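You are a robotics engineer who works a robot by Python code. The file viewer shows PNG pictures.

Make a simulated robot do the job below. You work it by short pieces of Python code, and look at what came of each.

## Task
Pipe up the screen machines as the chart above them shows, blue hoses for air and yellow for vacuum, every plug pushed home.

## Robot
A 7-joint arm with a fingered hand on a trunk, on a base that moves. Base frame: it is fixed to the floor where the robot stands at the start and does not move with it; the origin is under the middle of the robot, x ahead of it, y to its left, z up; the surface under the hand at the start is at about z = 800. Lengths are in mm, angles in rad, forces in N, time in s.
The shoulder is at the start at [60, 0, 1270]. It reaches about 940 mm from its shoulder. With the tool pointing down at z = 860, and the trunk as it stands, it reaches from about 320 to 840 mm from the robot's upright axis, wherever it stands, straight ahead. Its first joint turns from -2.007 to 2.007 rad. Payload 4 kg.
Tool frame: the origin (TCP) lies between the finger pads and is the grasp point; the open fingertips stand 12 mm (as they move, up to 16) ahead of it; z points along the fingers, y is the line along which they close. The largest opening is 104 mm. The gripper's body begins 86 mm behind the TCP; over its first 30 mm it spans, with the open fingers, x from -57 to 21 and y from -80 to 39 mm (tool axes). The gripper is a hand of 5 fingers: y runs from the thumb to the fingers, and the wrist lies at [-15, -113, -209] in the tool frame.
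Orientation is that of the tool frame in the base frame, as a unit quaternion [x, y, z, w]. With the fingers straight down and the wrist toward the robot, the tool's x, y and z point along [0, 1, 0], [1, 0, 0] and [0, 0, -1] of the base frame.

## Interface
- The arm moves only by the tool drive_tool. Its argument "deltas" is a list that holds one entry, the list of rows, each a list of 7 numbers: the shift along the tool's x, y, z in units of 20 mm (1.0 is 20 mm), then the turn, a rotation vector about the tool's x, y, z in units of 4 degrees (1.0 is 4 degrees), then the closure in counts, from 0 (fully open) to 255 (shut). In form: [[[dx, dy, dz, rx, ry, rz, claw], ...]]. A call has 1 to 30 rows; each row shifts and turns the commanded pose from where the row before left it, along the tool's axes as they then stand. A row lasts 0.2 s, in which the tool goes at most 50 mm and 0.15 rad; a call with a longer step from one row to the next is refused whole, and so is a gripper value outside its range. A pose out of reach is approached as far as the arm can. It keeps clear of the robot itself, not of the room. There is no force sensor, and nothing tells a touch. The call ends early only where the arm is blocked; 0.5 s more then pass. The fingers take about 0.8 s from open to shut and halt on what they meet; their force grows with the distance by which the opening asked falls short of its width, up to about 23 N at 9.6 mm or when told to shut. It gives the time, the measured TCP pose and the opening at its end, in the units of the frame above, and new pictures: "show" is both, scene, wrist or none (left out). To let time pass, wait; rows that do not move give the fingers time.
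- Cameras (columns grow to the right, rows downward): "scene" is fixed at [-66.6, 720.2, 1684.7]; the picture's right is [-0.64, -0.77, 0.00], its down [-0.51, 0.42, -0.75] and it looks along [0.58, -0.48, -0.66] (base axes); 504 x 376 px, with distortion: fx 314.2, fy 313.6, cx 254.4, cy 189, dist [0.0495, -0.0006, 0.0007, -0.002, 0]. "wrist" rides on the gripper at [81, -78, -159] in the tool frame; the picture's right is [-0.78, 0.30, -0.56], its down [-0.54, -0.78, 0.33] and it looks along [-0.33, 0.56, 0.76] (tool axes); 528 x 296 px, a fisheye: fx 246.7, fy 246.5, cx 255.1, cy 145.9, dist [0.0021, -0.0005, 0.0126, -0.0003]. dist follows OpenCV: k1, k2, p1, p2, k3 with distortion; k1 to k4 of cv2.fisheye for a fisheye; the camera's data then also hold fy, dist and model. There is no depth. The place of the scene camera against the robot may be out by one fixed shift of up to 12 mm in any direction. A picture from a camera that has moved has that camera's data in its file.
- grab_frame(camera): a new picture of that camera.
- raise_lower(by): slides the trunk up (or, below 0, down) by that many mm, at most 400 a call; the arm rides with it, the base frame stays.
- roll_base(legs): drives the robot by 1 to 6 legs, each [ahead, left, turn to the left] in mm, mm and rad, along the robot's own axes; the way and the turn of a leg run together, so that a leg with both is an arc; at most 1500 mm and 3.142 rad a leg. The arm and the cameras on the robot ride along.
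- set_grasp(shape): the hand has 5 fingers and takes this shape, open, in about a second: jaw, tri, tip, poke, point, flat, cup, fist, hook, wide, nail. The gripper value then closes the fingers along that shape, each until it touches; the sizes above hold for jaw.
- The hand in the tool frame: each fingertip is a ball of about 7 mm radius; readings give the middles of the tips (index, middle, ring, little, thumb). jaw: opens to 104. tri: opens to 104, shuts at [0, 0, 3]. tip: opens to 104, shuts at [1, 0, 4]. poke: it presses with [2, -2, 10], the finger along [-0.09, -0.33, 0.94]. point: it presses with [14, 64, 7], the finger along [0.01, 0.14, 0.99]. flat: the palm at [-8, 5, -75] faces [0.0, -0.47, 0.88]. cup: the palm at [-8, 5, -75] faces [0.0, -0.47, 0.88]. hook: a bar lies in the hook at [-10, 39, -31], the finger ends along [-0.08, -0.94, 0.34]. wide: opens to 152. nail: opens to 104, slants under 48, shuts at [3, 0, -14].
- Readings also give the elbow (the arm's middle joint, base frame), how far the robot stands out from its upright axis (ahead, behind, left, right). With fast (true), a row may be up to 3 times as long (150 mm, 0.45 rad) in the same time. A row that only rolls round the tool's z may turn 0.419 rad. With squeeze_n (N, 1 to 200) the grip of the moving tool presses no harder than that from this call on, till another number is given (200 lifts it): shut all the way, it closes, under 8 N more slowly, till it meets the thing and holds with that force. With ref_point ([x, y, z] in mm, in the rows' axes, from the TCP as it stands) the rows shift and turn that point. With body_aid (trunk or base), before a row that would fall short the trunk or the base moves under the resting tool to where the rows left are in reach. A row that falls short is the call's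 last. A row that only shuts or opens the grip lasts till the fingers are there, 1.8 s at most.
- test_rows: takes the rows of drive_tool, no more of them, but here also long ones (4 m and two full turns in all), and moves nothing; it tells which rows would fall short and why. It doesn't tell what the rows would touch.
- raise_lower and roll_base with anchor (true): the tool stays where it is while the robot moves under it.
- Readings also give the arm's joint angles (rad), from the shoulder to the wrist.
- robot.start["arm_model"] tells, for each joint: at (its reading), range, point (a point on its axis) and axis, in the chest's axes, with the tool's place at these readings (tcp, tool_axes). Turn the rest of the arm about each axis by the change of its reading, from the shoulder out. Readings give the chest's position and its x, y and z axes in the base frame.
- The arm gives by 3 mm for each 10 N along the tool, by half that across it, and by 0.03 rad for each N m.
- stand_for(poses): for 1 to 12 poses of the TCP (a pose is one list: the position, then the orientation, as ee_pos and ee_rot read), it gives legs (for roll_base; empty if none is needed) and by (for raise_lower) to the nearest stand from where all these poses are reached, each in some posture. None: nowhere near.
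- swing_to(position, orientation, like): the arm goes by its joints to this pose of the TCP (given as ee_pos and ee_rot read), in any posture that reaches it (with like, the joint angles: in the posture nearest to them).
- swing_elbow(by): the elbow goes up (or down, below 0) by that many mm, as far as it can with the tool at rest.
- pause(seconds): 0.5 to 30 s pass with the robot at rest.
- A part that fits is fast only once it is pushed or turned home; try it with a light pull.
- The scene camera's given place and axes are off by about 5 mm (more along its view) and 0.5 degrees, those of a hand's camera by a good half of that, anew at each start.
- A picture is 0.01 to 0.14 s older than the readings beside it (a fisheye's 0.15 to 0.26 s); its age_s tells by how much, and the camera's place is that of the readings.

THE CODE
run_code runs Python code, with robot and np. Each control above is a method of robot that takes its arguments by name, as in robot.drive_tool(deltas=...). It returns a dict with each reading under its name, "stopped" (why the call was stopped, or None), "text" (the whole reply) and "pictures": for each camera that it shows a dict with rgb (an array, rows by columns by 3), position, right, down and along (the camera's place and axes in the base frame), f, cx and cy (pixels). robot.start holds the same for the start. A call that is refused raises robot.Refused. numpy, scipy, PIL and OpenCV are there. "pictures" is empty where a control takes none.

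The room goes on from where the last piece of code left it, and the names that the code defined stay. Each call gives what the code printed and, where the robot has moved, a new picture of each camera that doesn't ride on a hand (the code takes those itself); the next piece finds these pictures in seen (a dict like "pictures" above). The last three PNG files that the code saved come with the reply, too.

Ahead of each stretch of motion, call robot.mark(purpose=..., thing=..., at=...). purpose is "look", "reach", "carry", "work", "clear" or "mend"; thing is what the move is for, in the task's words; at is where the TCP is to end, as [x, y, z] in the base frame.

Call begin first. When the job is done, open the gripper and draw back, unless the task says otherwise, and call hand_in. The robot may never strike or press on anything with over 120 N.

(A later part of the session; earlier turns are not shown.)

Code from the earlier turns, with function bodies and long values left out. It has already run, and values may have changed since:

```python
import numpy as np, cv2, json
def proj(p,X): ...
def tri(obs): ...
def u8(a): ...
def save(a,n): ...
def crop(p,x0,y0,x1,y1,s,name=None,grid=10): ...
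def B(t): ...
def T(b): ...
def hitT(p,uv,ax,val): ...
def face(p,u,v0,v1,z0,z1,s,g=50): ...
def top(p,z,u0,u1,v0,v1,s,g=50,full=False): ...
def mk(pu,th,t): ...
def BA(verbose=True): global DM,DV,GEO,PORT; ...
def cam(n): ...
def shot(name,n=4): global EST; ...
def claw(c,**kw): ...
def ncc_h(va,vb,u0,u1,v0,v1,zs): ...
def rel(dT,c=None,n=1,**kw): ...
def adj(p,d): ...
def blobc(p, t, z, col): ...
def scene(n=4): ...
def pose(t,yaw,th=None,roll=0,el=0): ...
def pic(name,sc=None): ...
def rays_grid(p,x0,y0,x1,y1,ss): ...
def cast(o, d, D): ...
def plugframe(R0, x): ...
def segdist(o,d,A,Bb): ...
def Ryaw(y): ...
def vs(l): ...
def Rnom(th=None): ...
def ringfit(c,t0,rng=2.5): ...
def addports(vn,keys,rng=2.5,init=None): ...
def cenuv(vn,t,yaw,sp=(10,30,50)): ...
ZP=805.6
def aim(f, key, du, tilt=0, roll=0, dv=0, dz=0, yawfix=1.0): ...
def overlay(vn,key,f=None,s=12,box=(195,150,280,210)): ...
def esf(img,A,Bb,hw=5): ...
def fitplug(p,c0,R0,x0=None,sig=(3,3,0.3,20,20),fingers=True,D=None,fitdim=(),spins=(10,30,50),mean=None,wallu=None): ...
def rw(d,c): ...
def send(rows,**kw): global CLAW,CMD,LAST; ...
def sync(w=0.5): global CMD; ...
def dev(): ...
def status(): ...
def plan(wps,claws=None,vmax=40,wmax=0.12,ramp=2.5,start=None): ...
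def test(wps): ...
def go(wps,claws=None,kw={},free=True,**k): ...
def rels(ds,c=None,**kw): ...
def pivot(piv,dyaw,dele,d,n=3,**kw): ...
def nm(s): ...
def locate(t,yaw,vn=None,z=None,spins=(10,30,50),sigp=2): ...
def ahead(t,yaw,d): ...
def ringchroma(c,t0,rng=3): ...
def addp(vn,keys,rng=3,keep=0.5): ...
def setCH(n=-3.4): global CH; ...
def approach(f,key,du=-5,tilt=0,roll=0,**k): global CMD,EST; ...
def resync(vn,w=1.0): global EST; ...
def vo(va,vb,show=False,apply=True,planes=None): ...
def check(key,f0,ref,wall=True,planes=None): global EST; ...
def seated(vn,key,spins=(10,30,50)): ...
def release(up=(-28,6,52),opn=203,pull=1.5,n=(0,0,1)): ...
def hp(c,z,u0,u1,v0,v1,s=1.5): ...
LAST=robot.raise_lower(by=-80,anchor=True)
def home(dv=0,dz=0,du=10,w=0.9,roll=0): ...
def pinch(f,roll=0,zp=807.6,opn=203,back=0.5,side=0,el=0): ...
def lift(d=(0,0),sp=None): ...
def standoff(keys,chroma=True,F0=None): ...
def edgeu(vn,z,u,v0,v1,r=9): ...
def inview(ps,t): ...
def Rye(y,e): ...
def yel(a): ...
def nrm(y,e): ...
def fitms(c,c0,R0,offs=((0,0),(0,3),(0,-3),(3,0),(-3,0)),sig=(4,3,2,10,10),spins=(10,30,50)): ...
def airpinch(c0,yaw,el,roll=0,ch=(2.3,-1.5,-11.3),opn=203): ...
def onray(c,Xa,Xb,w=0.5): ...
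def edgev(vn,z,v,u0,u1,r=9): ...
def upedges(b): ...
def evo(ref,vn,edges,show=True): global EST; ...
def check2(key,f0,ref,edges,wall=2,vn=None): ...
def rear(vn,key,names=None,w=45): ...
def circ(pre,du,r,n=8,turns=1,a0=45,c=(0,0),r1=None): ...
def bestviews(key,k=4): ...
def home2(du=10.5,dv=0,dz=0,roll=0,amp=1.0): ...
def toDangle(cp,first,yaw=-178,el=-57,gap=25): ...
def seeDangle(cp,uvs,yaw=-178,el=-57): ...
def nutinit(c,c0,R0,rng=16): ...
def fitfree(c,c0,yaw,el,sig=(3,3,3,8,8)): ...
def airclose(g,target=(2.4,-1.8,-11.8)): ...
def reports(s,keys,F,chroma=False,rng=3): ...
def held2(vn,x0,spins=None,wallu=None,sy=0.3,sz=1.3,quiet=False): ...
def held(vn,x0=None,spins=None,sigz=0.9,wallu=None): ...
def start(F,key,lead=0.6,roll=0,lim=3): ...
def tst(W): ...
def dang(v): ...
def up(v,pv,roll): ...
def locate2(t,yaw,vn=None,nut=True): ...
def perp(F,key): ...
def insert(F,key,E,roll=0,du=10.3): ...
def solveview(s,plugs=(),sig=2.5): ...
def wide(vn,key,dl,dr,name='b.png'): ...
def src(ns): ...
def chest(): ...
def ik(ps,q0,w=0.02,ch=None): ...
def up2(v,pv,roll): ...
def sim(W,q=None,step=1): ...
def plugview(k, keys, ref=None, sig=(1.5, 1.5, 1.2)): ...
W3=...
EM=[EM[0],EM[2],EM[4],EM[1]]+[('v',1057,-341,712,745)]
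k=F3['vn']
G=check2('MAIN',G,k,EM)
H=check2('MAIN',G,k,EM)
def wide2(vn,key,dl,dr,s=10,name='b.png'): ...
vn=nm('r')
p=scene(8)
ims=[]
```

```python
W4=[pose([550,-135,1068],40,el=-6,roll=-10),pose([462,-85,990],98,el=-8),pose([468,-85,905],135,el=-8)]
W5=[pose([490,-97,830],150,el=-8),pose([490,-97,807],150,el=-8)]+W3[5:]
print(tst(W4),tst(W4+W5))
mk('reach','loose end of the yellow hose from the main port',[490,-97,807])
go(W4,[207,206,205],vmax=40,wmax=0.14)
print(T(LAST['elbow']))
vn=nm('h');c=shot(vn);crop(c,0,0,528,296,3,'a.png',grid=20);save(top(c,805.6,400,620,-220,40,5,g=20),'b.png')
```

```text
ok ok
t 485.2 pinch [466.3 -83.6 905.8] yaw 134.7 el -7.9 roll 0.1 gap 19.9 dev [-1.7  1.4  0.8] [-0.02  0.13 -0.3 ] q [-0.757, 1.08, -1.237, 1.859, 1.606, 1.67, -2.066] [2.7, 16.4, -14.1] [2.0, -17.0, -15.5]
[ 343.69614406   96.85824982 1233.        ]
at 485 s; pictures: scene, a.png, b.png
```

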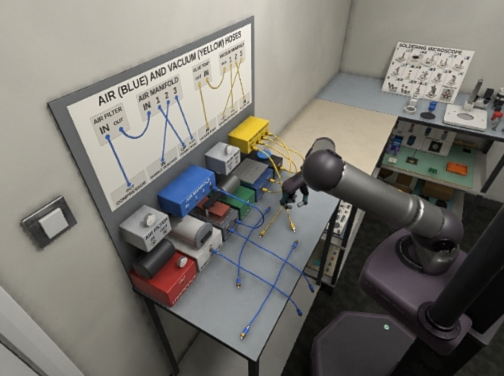

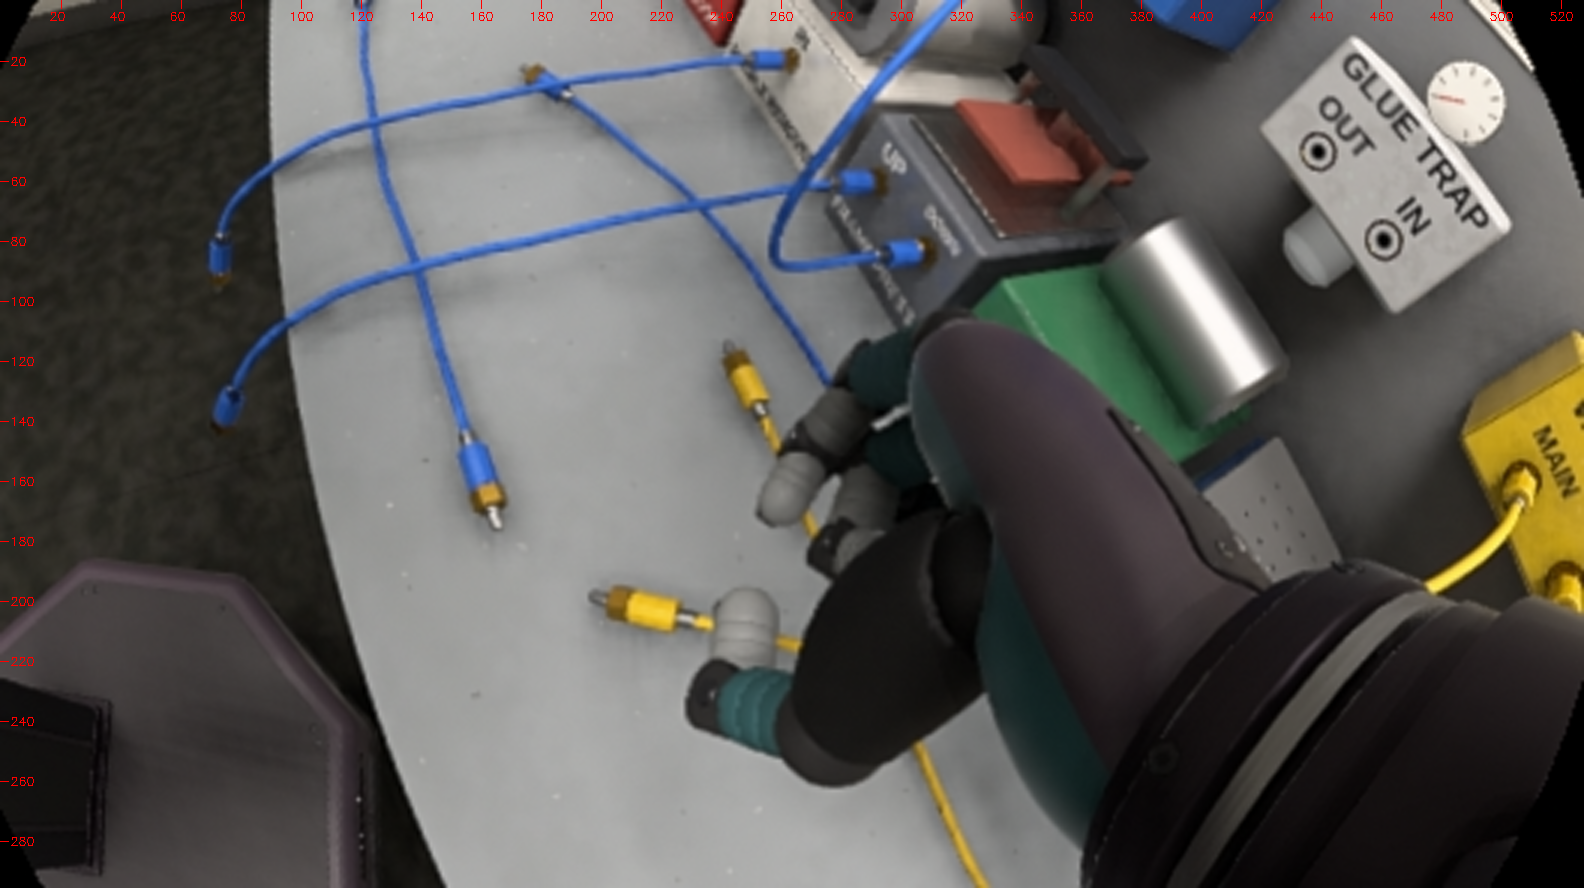

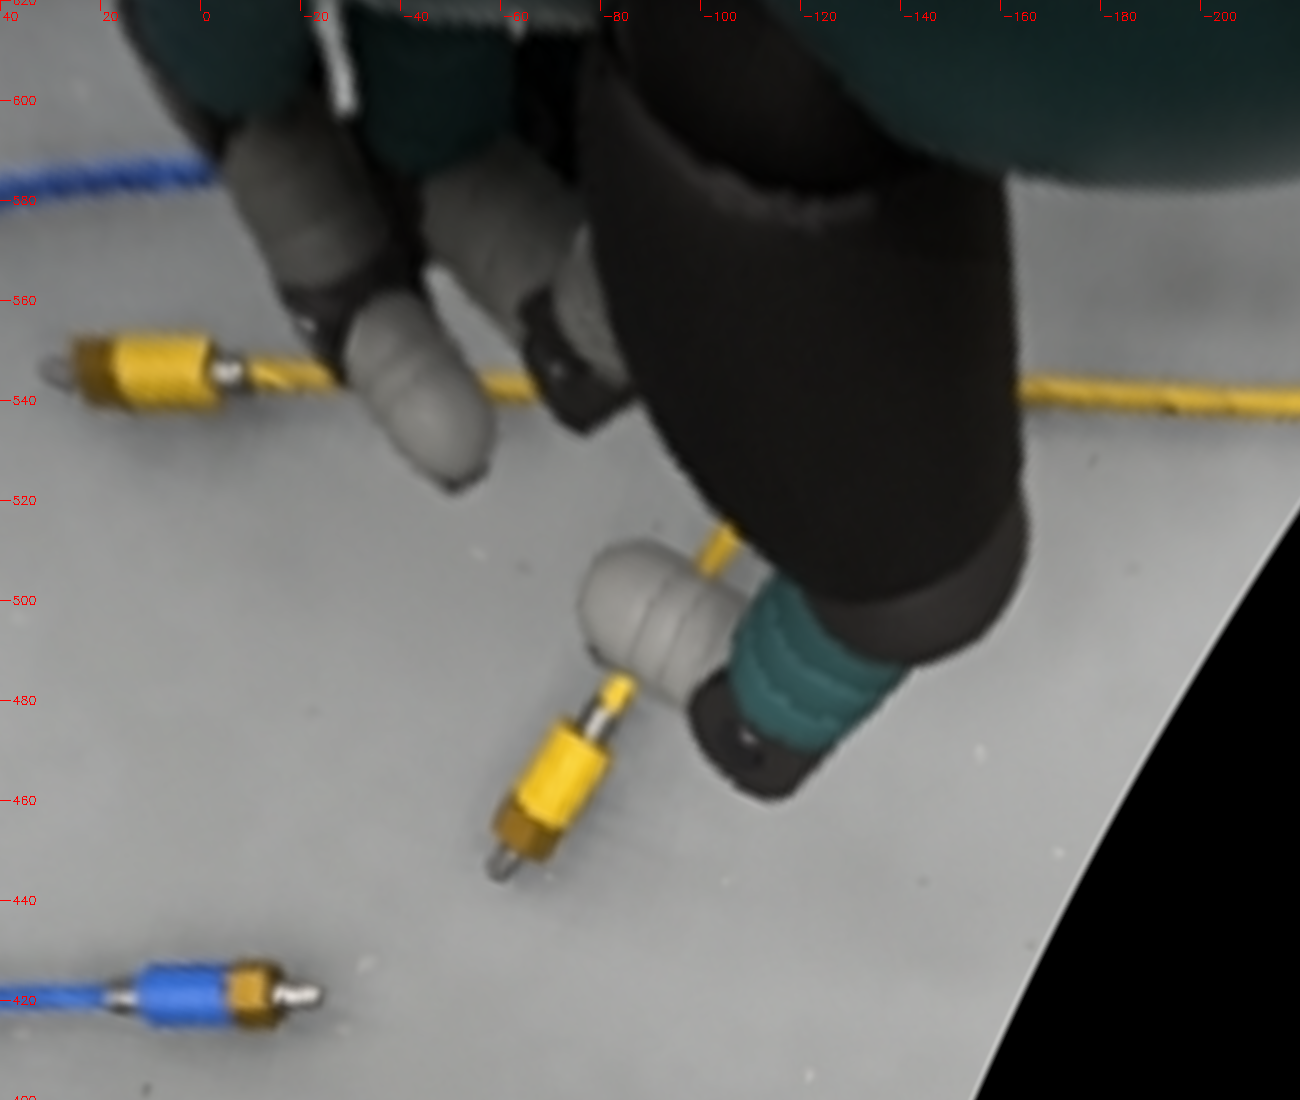

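```python
h0=vn
f=fitplug(c,B([465,-72,ZP+0.5]),Ryaw(146),sig=(4,4,1.5,8,10),spins=(10,30,50));print(T(f['c']).round(1),np.round(yel(f['a']),1),f['cost'],f['sd'].round(1))
p=scene(8);a=crop(p,265,190,325,255,12,None);
for d in (-17,0,26): cv2.circle(a,tuple(int(i) for i in (proj(p,f['c']+f['a']*d)-[265,190]+.5)*12),3,(255,0,0),-1)
for X in (B([544.5,7.5,ZP]),B([421,-2,ZP])): cv2.circle(a,tuple(int(i) for i in (proj(p,X)-[265,190]+.5)*12),3,(255,0,0),-1)
save(a,'b.png');k_=addports(vn,['TOUT','TIN']);save(vs([f['img'],k_]),'a.png')
```

```text
[465.1 -72.6 806. ] [140.5 -18.6] 0.2508261549532637 [0.1 0.1 0.2 0.5 1.1 2.1]
h113 TOUT 0.05 [0.2 0.9]; TIN 0.04 [0.2 0.9]
at 485 s; pictures: b.png, a.png
```

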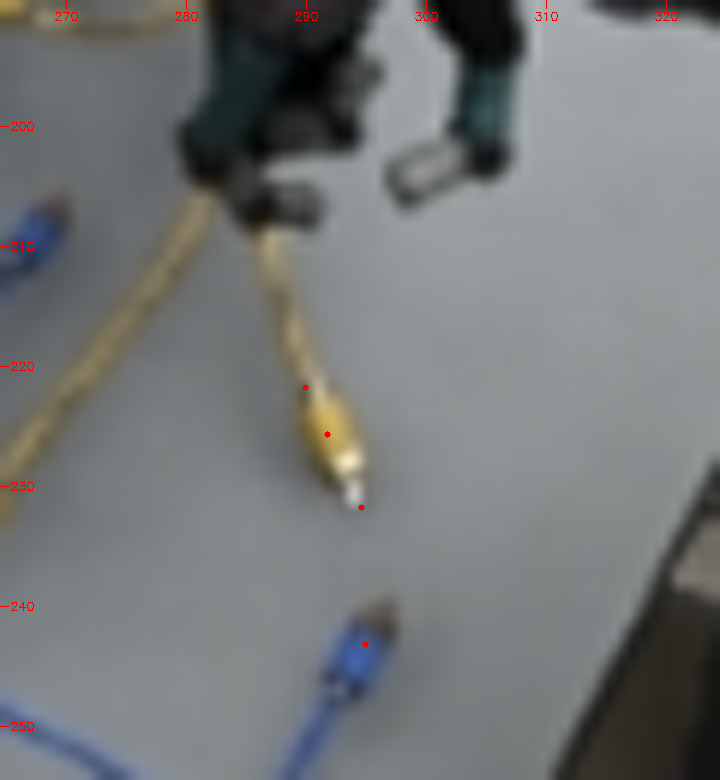

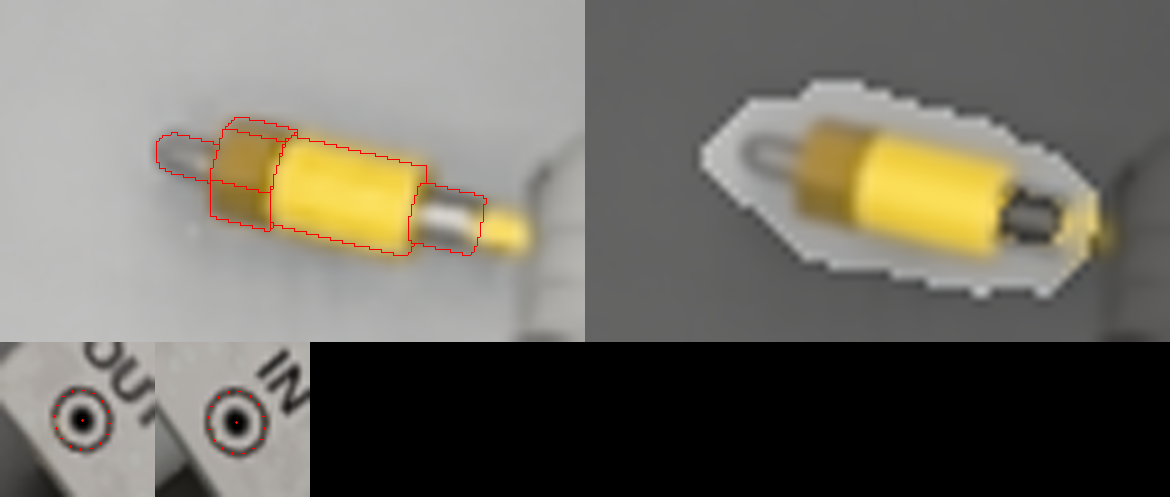

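```python
X0=B(hitT(c,proj(c,f['c']),2,811));f=fitplug(c,X0,Rye(140,-19),sig=(4,4,0.5,8,10),spins=(10,30,50));print(T(f['c']).round(1),np.round(yel(f['a']),1),f['cost'],f['sd'].round(1))
fa=f;yw,el_=yel(f['a']);t=T(f['c'])+22*nrm(yw,-18)
W=[pose(t,yw,el=-18)];print(tst(W),tst(W+[pose(T(f['c']),yw,el=-18)]+W3[5:]))
go(W,[204],vmax=30,wmax=0.1)
vn=nm('h');c=shot(vn);f=fitplug(c,fa['c'],Rye(yw,el_),sig=(3,3,1,6,6),spins=(10,30,50));f['cam']=c;print(T(f['c']).round(1),np.round(yel(f['a']),1),f['cost'],f['sd'].round(1))
X,e=tri([(cam(h0),proj(cam(h0),fa['c'])),(c,proj(c,f['c']))]);print(T(X).round(1),e)
save(f['img'],'a.png');crop(c,130,90,350,270,5,'b.png',grid=20);None
```

```text
[463.8 -73.5 810.8] [139.7 -20.9] 0.2518415926626362 [0.1 0.1 0.3 0.4 1.  2.2]
ok ok
t 486.9 pinch [456.8 -67.9 832.4] yaw 139.6 el -17.8 roll 0.1 gap 20.8 dev [-1.8  1.2  0.7] [ 0.    0.21 -0.16] q [-0.812, 1.173, -1.131, 1.976, 1.789, 1.52, -2.353] [2.7, 16.4, -14.1] [1.7, -17.5, -14.7]
[462.8 -73.2 811.9] [139.6 -20. ] 0.19975343506823448 [0.1 0.2 0.5 0.6 1.4 1.4]
[464.3 -73.1 809.3] [array([-0. , -0.1]), array([-0. ,  0.2])]
at 487 s; pictures: scene, a.png, b.png
```

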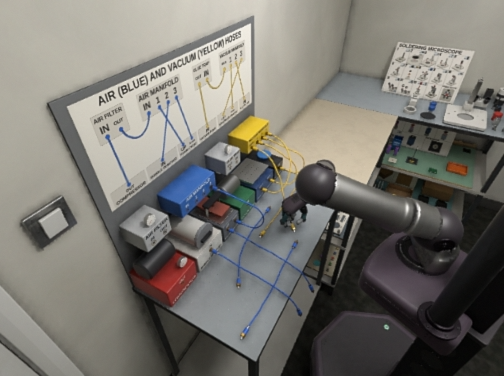

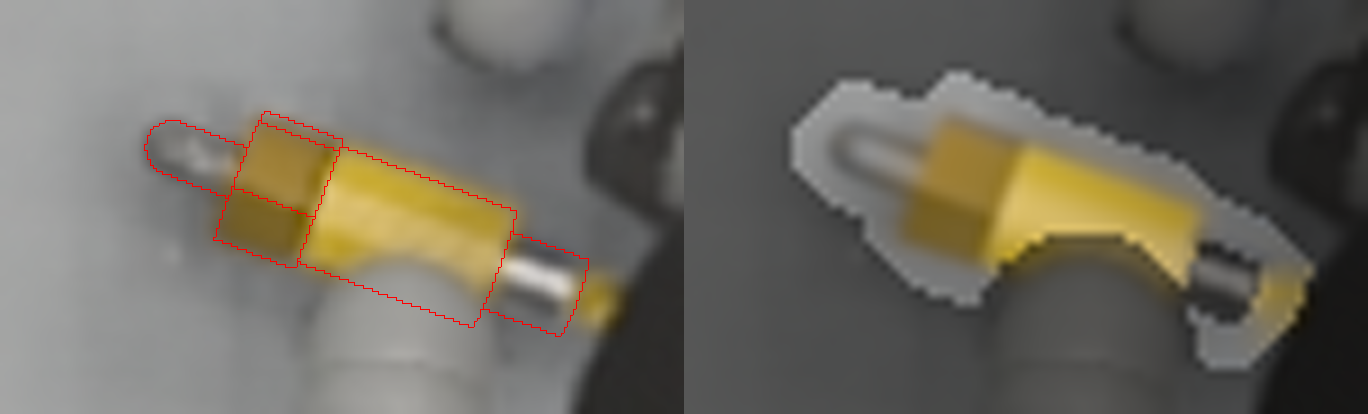

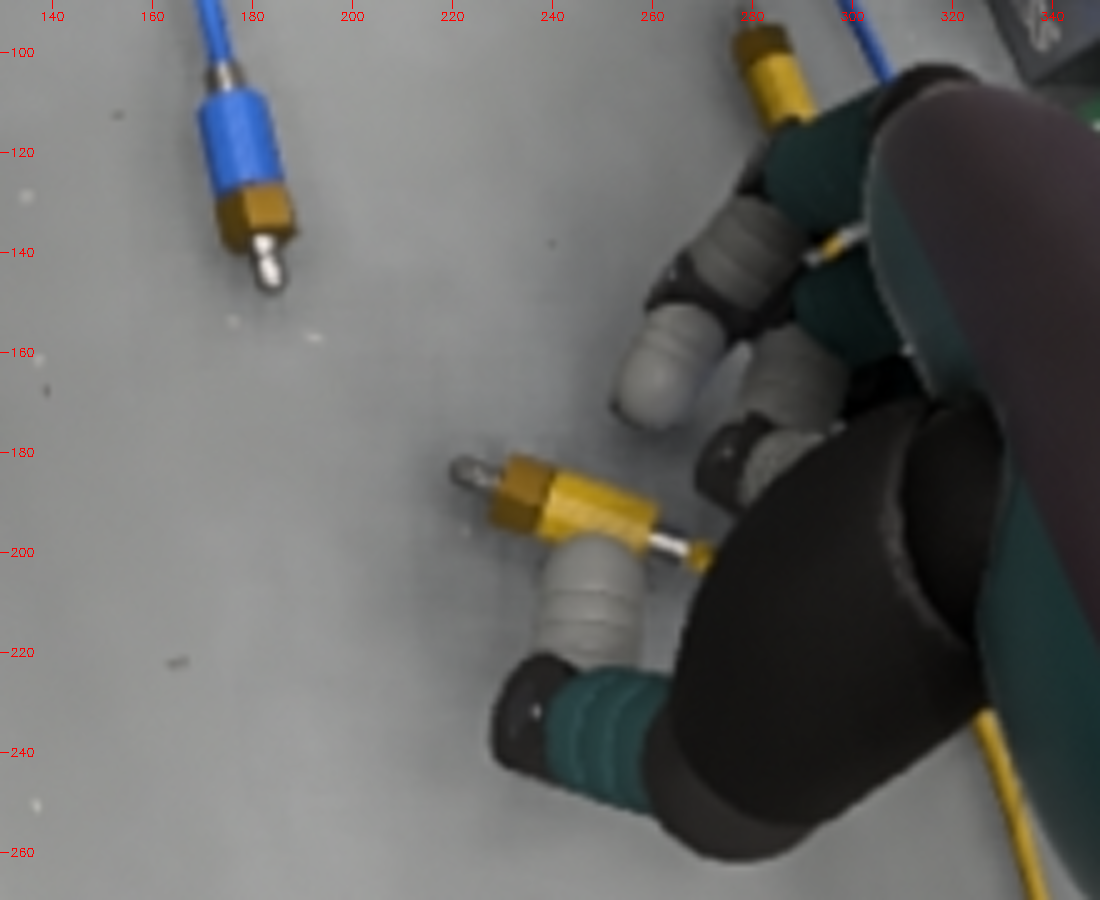

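```python
c0=B([463.0,-73.2,811.4])
airpinch(c0,139.6,-20,ch=(2.0,-1.5,-11.2),opn=204)
vn=nm('h');c=shot(vn);g=fitplug(c,c0,Rye(139.6,-20),sig=(3,3,1.0,6,6),spins=(10,30,50));g['cam']=c
tp,tR=c['tool2'];print(T(g['c']).round(1),np.round(yel(g['a']),1),g['cost'],tR.T@(g['c']-tp));save(g['img'],'a.png')
```

```text
t 488.1 pinch [466.5 -72.5 813.7] yaw 139.6 el -20.0 roll -0.1 gap 20.8 dev [ 2.6 -1.1 -0.5] [ 0.09 -0.08  0.05] q [-0.801, 1.21, -1.103, 1.962, 1.848, 1.494, -2.391] [2.7, 16.4, -14.1] [1.7, -17.5, -14.7]
[464.4 -75.4 813. ] [137.9 -24.9] 0.34248990517576694 [  2.14975923  -2.80224008 -12.84842371]
at 488 s; pictures: scene, a.png
```

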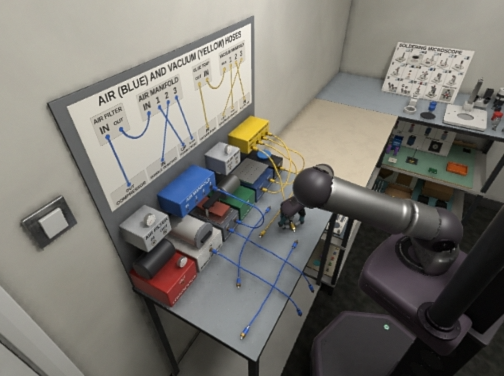

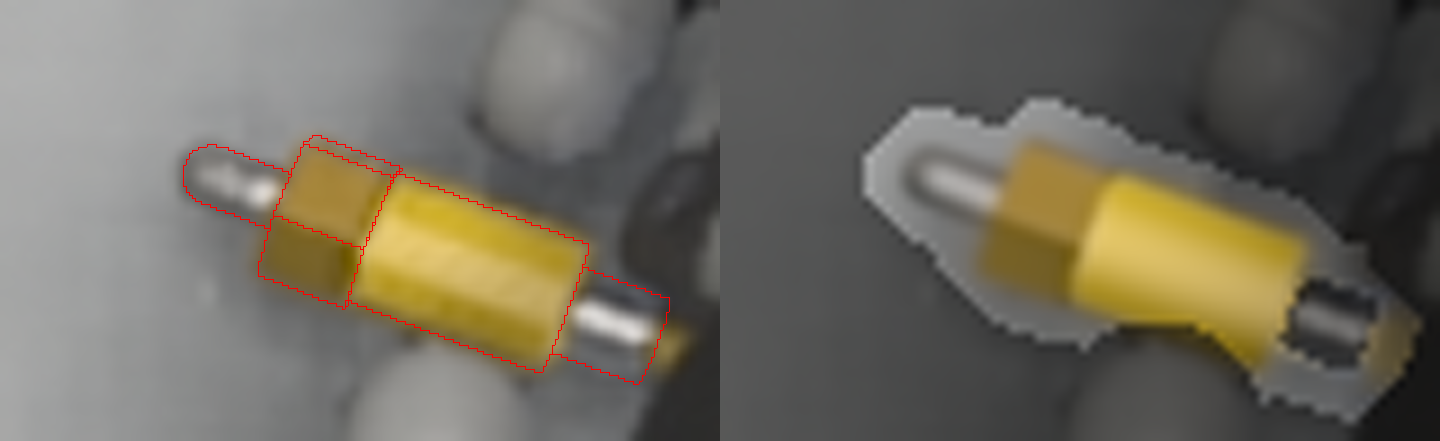

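```python
claw(255,squeeze_n=5)
F=lift((0,2))
W6=[pose([458,-55,885],122,el=-10),pose([495,-40,975],72,el=-3),pose([570,-62,1018],20,el=-3),pose([630,-87,1018],0,el=-4)]
print(tst(W6+[pose([692,-87,1017],-2,el=-8)]));sim(W6,step=2)
```

```text
t 489.6 pinch [466.6 -72.9 813.8] yaw 139.5 el -20.0 roll -0.1 gap 6.4 dev [ 2.6 -1.5 -0.4] [ 0.09 -0.08 -0.07] q [-0.801, 1.211, -1.103, 1.962, 1.848, 1.494, -2.389] [3.6, 9.4, -12.5] [2.7, -13.1, -15.3]
t 490.9 pinch [465.5 -69.5 836.6] yaw 139.5 el -20.1 roll -0.0 gap 7.2 dev [ 1.5 -0.1  0.4] [-0.07 -0.12 -0.07] q [-0.831, 1.166, -1.152, 1.979, 1.806, 1.508, -2.36] [3.8, 9.4, -14.1] [2.7, -13.1, -15.3]
c116 x [ 0.7 -0.5  1.8  2.1  1.7 27.9] ym -0.2 cost 0.26 tip [443.1 -55.8 827.5] centre [462.5 -71.  835.7] yaw 141.7 el -18.4
ok
[463. -68. 842.] 138 [-0.84  1.15 -1.15  1.99  1.8   1.5  -2.32] 0.0 elbow [ 343.  125. 1212.]
[458. -55. 885.] 122 [-0.87  0.99 -1.17  2.05  1.72  1.43 -2.  ] 0.0 elbow [ 315.  120. 1262.]
[468. -46. 932.] 99 [-0.99  0.73 -1.2   2.16  1.72  1.11 -1.66] 0.0 elbow [ 247.  117. 1331.]
[490. -40. 969.] 77 [-1.17  0.51 -1.21  2.19  1.66  0.69 -1.23] 0.0 elbow [ 177.  103. 1375.]
[514. -43. 995.] 54 [-1.35  0.42 -1.21  2.15  1.27  0.3  -0.47] 0.0 elbow [ 137.   97. 1390.]
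[ 548.  -54. 1015.] 32 [-1.42  0.56 -1.25  1.99  0.37  0.35  0.85] 0.0 elbow [ 150.  141. 1366.]
[ 600.  -74. 1018.] 9 [-1.29  0.83 -1.24  1.68  0.29  0.68  1.34] 0.0 elbow [ 212.  186. 1307.]
[ 630.  -87. 1018.] 0 [-1.19  0.94 -1.24  1.5   0.32  0.86  1.47] 0.0 elbow [ 251.  187. 1276.]
at 491 s; pictures: scene, a.png
```

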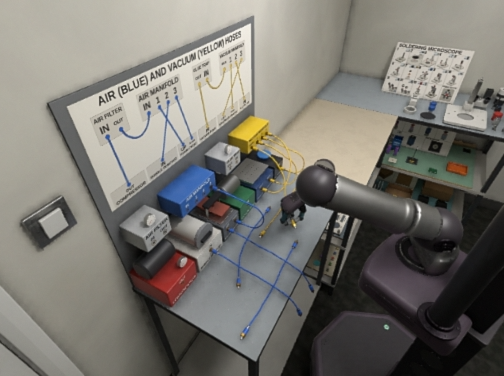

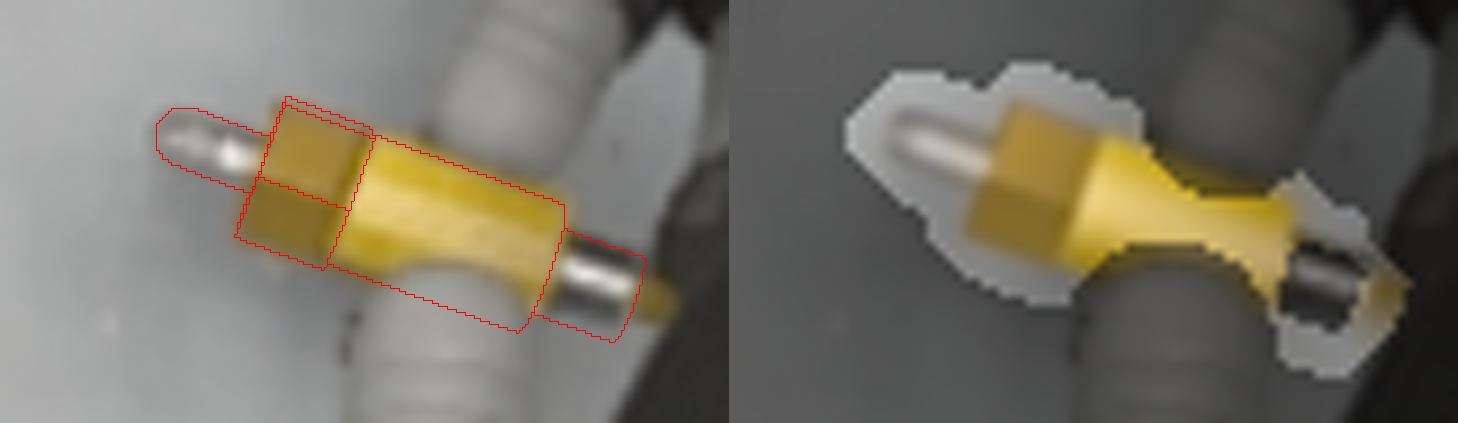

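```python
sync(1.0);mk('carry','yellow hose plug to GLUE TRAP IN',[689,-85,1013])
go(W6,[255]*4,kw=dict(squeeze_n=20),vmax=28,wmax=0.12,ramp=3)
s,F2=standoff(['TIN','TOUT'],chroma=False,F0=F)
```

```text
t 496.2 pinch [ 629.8  -87.4 1017.8] yaw 0.1 el -3.8 roll -0.1 gap 4.7 dev [-0.2 -0.4 -0.2] [-0.1  -0.24  0.11] q [-1.222, 1.4, -1.761, 1.499, 1.059, 1.148, 1.045] [4.6, 7.4, -14.1] [2.7, -11.5, -16.3]
s117 TIN 0.25 [-0.1 -3.7]; TOUT 0.21 [-0.8 -4.2]
[-1.4  1.9 -0.8] [('TIN', [0.3, -0.1]), ('TOUT', [-0.2, -0.1])] [ 645.5  849.9  706.  1014.4]
s117 x [ 0.9 -0.3  2.3  4.3  4.7 30.9] ym 0.0 cost 0.64 tip [ 656.4  -81.2 1016. ] centre [ 630.4  -83.2 1015.7] yaw 4.4 el 0.9
at 496 s; pictures: scene, b.png, a.png
```

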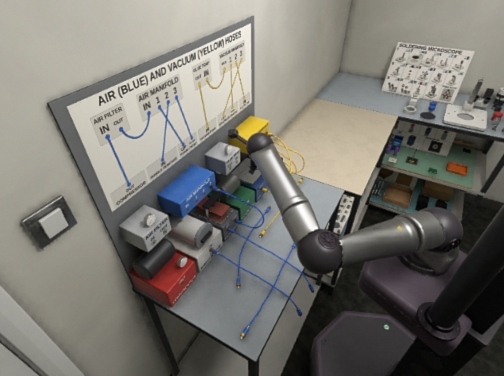

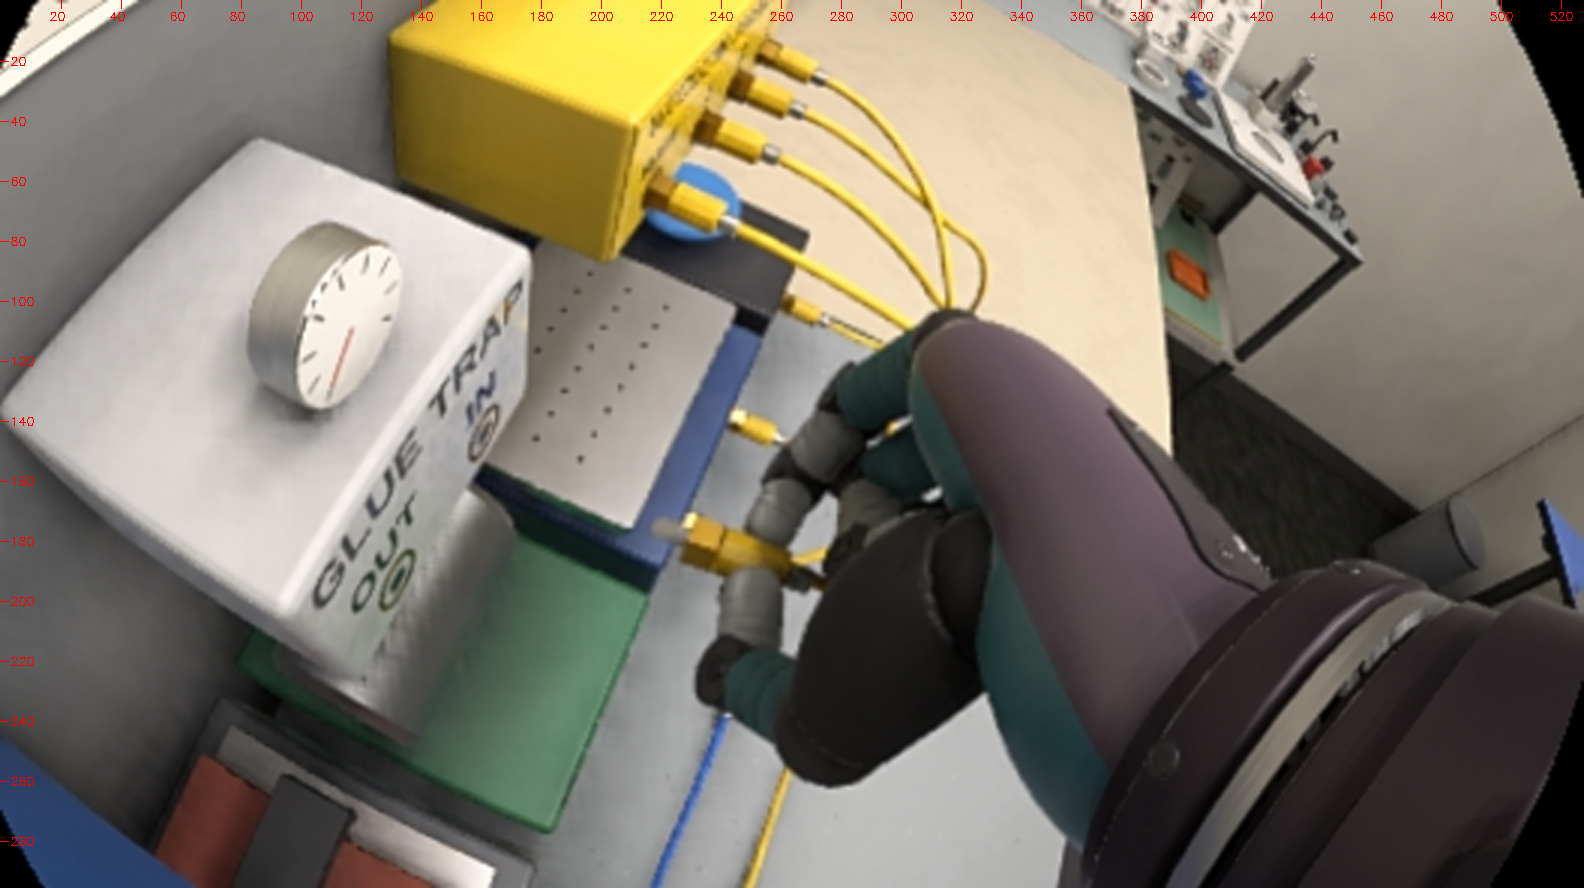

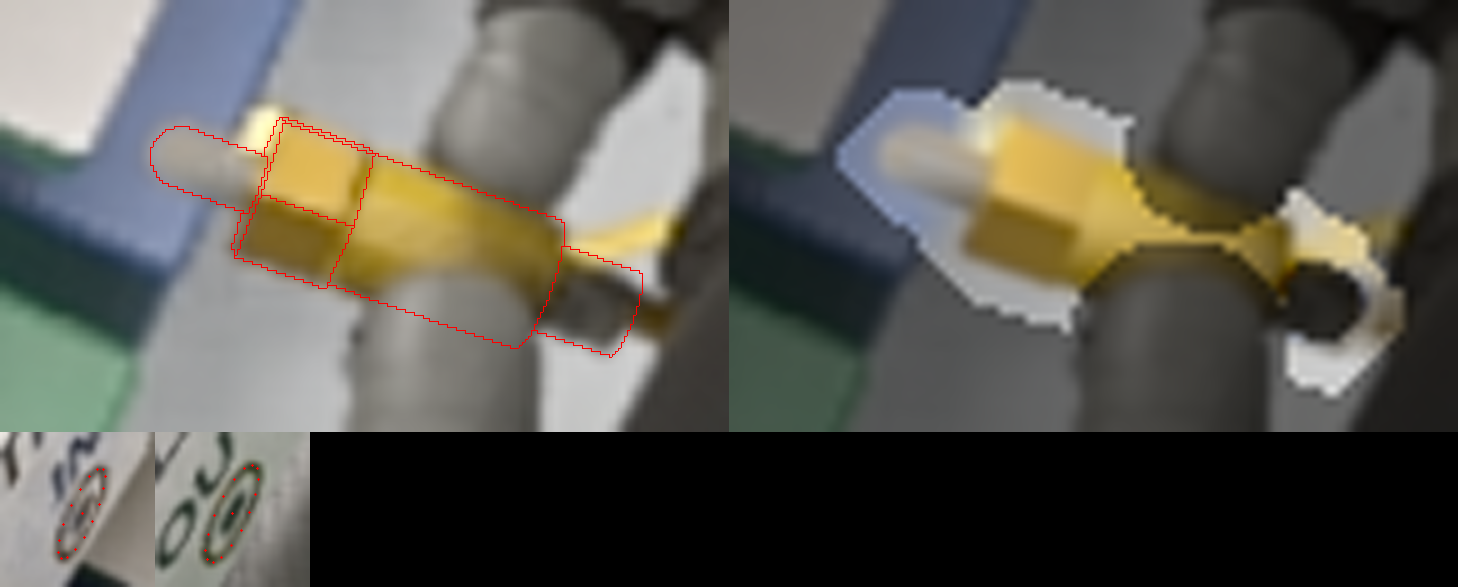

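```python
solveview(s,['MAIN','V1']);F2=held(s,np.r_[0.9,-.3,1.8,4,4.7,30],sigz=0.6);resync(s)
approach(F2,'TIN',du=-6,tilt=0,roll=0)
ET=[('u',1057,706,-100,-65),('u',1057,706,-60,-25),('v',1057,-13,712,745),('v',1057,-113,712,745),('v',997,-165.5,712,745),('v',1057,-165.5,712,745)]
F3=check2('TIN',F2,s,ET);print(perp(F3,'TIN'));k=F3['vn'];plugview(k,['MAIN','V1'],s)
crop(cam(k),0,0,528,296,3,'b.png',grid=20);None
```

```text
s117 MAIN centre-port [-17.3  -2.9   0.1] [-0.3 -2.9  0.1 -2.4  0.5  7.1] cost 0.80
s117 V1 centre-port [-17.7   0.8   0.1] [-0.7  0.8  0.1  0.7  0.3 30.8] cost 0.84
view shift [-1.3  1.9 -0.2] [-0.1   0.01  0.2 ] res [ 0.2  1.1  1.6  0.4 -2.7  0.4 -0.3 -3.9] sd [0.3 0.2 0.5]
s117 x [ 1.1 -0.4  2.2  4.9  4.9 31.1] ym 0.0 cost 0.65 tip [ 656.6  -80.9 1016.6] centre [ 630.8  -83.3 1016.1] yaw 5.2 el 1.1
t 497.8 pinch [ 674.3  -88.3 1015.9] yaw -5.0 el -4.9 roll -0.2 gap 4.7 dev [ 2.4 -0.4  0.1] [ 0.25  0.03 -0.06] q [-1.086, 1.435, -1.768, 1.248, 1.03, 1.272, 1.23] [4.6, 7.4, -14.1] [2.7, -11.5, -16.3]
evo [ 0.4 -0.9  0.9] res [-0.8  0.9  0.4 -0.1 -2.2  0.6]
k118 x [ 0.9 -0.2  2.6  3.2  2.3 30.8] ym 0.0 cost 0.62 tip [ 701.2  -86.3 1014.1] centre [ 675.2  -85.6 1015.2] yaw -1.6 el -2.6
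   tip-port [-4.8 -0.9 -0.4] centre-port [-30.8  -0.1   0.8] dev [ 0.6 -0.3  0.4]
(-0.4424905348851937, -0.6359966657897052, array([ 0.91270034, -0.40862952]))
k118 MAIN centre-port [-18.3  -1.9   0.1] [-1.3 -1.9  0.1 -0.   1.2  3.3] cost 0.96
s117 MAIN centre-port [-18.1  -0.9   0.1] [-1.1 -0.9  0.1 -1.4  0.9  7.1] cost 0.79
k118 V1 centre-port [-18.2  -2.5  -0. ] [-1.2 -2.5 -0.  -0.6 -0.7 25.5] cost 0.48
s117 V1 centre-port [-17.8  -1.5   0.2] [-0.8 -1.5  0.2  0.2  0.3 27. ] cost 0.44
shift [ 0.3  0.6 -0.3] res [ 0.2  0.4 -0.3 -0.4] sd [0.2 1.  0.8]
at 498 s; pictures: scene, a.png, b.png
```

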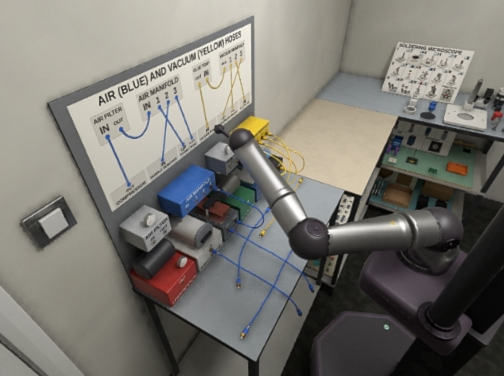

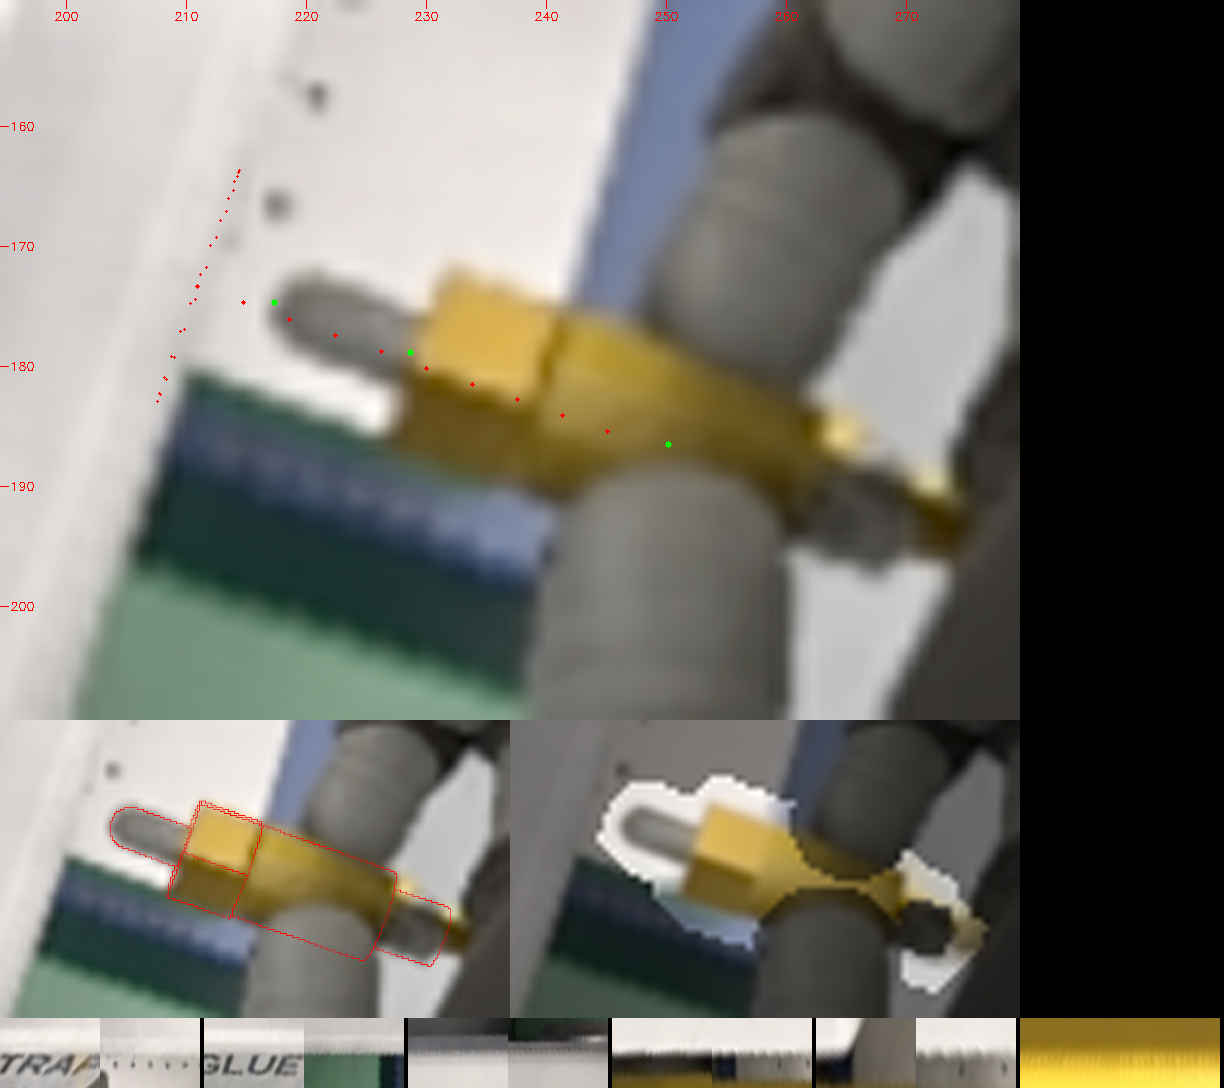

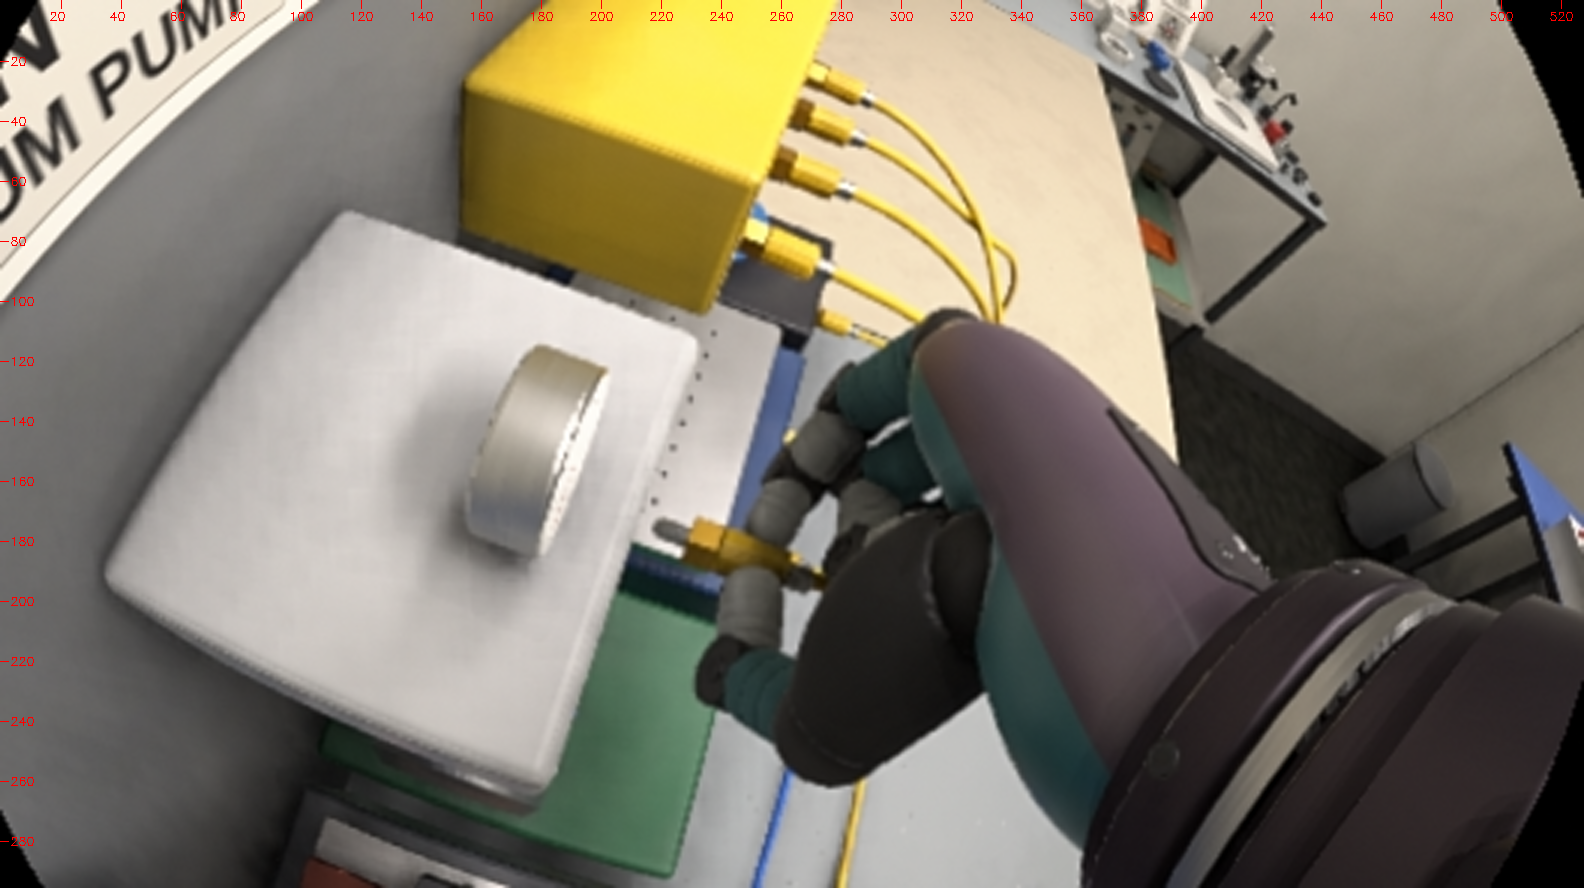

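```python
mk('work','yellow hose plug into GLUE TRAP IN',[689,-85,1013])
rels([[1.2,0.3,0.3],[2.6,0,0],[2.8,0,0],[2.4,0.5,0],[0,0,0]])
ET=[ET[i] for i in (0,1,2,3,5)]
G=check2('TIN',F3,k,ET);print(perp(G,'TIN'));plugview(G['vn'],['MAIN','V1'],k);wide2(G['vn'],'TIN',15,125,s=8)
```

```text
t 499.1 pinch [ 680.7  -89.6 1015.3] yaw -5.1 el -5.0 roll -0.2 gap 4.7 dev [-0.8 -2.4 -0.8] [ 0.19  0.03 -0.17] q [-1.066, 1.433, -1.765, 1.213, 1.025, 1.281, 1.248] [4.6, 7.4, -14.1] [1.1, -11.8, -16.1]
evo [ 0.1 -2.8 -1.5] res [-0.5  0.5 -0.9  1.3 -0.2]
k119 x [-0.1 -0.5  1.5  4.5  0.6 31. ] ym 0.2 cost 0.59 tip [ 705.9  -89.4 1011. ] centre [ 679.9  -89.2 1012.9] yaw -0.5 el -4.3
   tip-port [-0.1 -3.9 -3.5] centre-port [-26.1  -3.7  -1.5] dev [-2.5 -4.5 -1.3]
(-2.7979023327005925, -2.229488235391841, array([ 0.91913312, -0.39394708]))
k119 MAIN centre-port [-16.9  -2.    0. ] [ 0.1 -2.   0.  -0.1  0.7  5.4] cost 0.76
k118 MAIN centre-port [-18.3  -1.9   0.1] [-1.3 -1.9  0.1 -0.   1.2  3.3] cost 0.96
k119 V1 centre-port [-17.   -1.6   0.3] [-0.  -1.6  0.3  0.6  0.2 23.6] cost 0.54
k118 V1 centre-port [-18.2  -2.5  -0. ] [-1.2 -2.5 -0.  -0.6 -0.7 25.5] cost 0.48
shift [-1.2  0.2  0.3] res [ 0.3  0.5 -0.2 -0.5] sd [0.3 1.  0.8]
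at 499 s; pictures: scene, a.png, b.png
```

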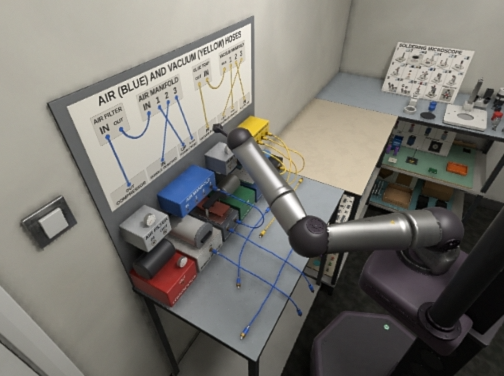

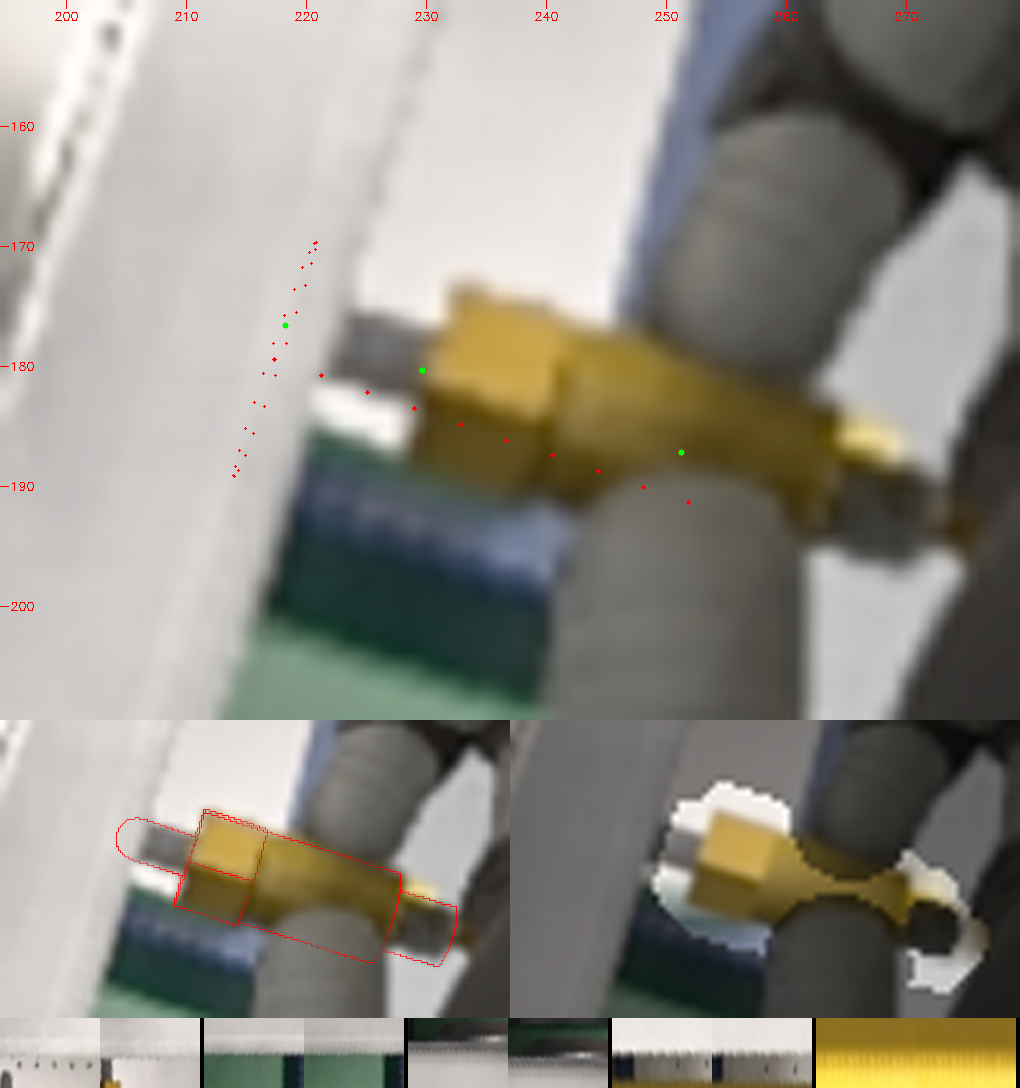

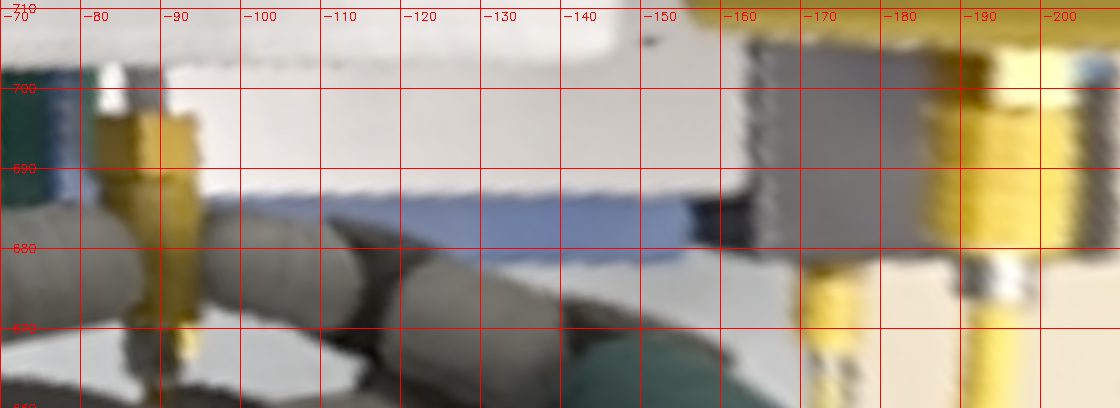

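```python
rels([[-3.5,0,0],[-2.2,0.8,0.6],[0.6,0.4,0.2],[0,0,0]])
G=check2('TIN',G,k,ET);print(perp(G,'TIN'));plugview(G['vn'],['MAIN','V1'],k);wide2(G['vn'],'TIN',15,125,s=8)
```

```text
t 500.4 pinch [ 677.4  -86.8 1016.4] yaw -5.0 el -4.9 roll -0.2 gap 4.6 dev [ 0.9 -0.8 -0.5] [ 0.17  0.02 -0.04] q [-1.08, 1.431, -1.765, 1.229, 1.023, 1.278, 1.241] [4.6, 7.4, -14.1] [2.8, -11.9, -16.0]
evo [ 0.9 -1.5  0.4] res [-0.4  0.4 -0.  -0.  -0.2]
k120 x [ 0.2 -0.   2.4  5.2  4.4 32.7] ym 0.2 cost 0.77 tip [ 705.   -84.  1016.5] centre [ 679.1  -84.1 1016.8] yaw 0.4 el -0.5
   tip-port [-1.   1.5  2.1] centre-port [-26.9   1.4   2.3] dev [ 1.3 -1.   1. ]
(0.27282916625557624, 0.5124756785772724, array([ 0.91197595, -0.41024366]))
k120 MAIN centre-port [-18.1  -2.1  -0. ] [-1.1 -2.1 -0.  -2.4  0.2  1.7] cost 0.83
k118 MAIN centre-port [-18.3  -1.9   0.1] [-1.3 -1.9  0.1 -0.   1.2  3.3] cost 0.96
k120 V1 centre-port [-17.3  -2.4   0.1] [-0.3 -2.4  0.1  0.8  0.4 24.8] cost 0.50
k118 V1 centre-port [-18.2  -2.5  -0. ] [-1.2 -2.5 -0.  -0.6 -0.7 25.5] cost 0.48
shift [-0.5 -0.  -0. ] res [-1.  -0.4  1.2  0.5] sd [0.3 1.  0.8]
at 500 s; pictures: scene, a.png, b.png
```

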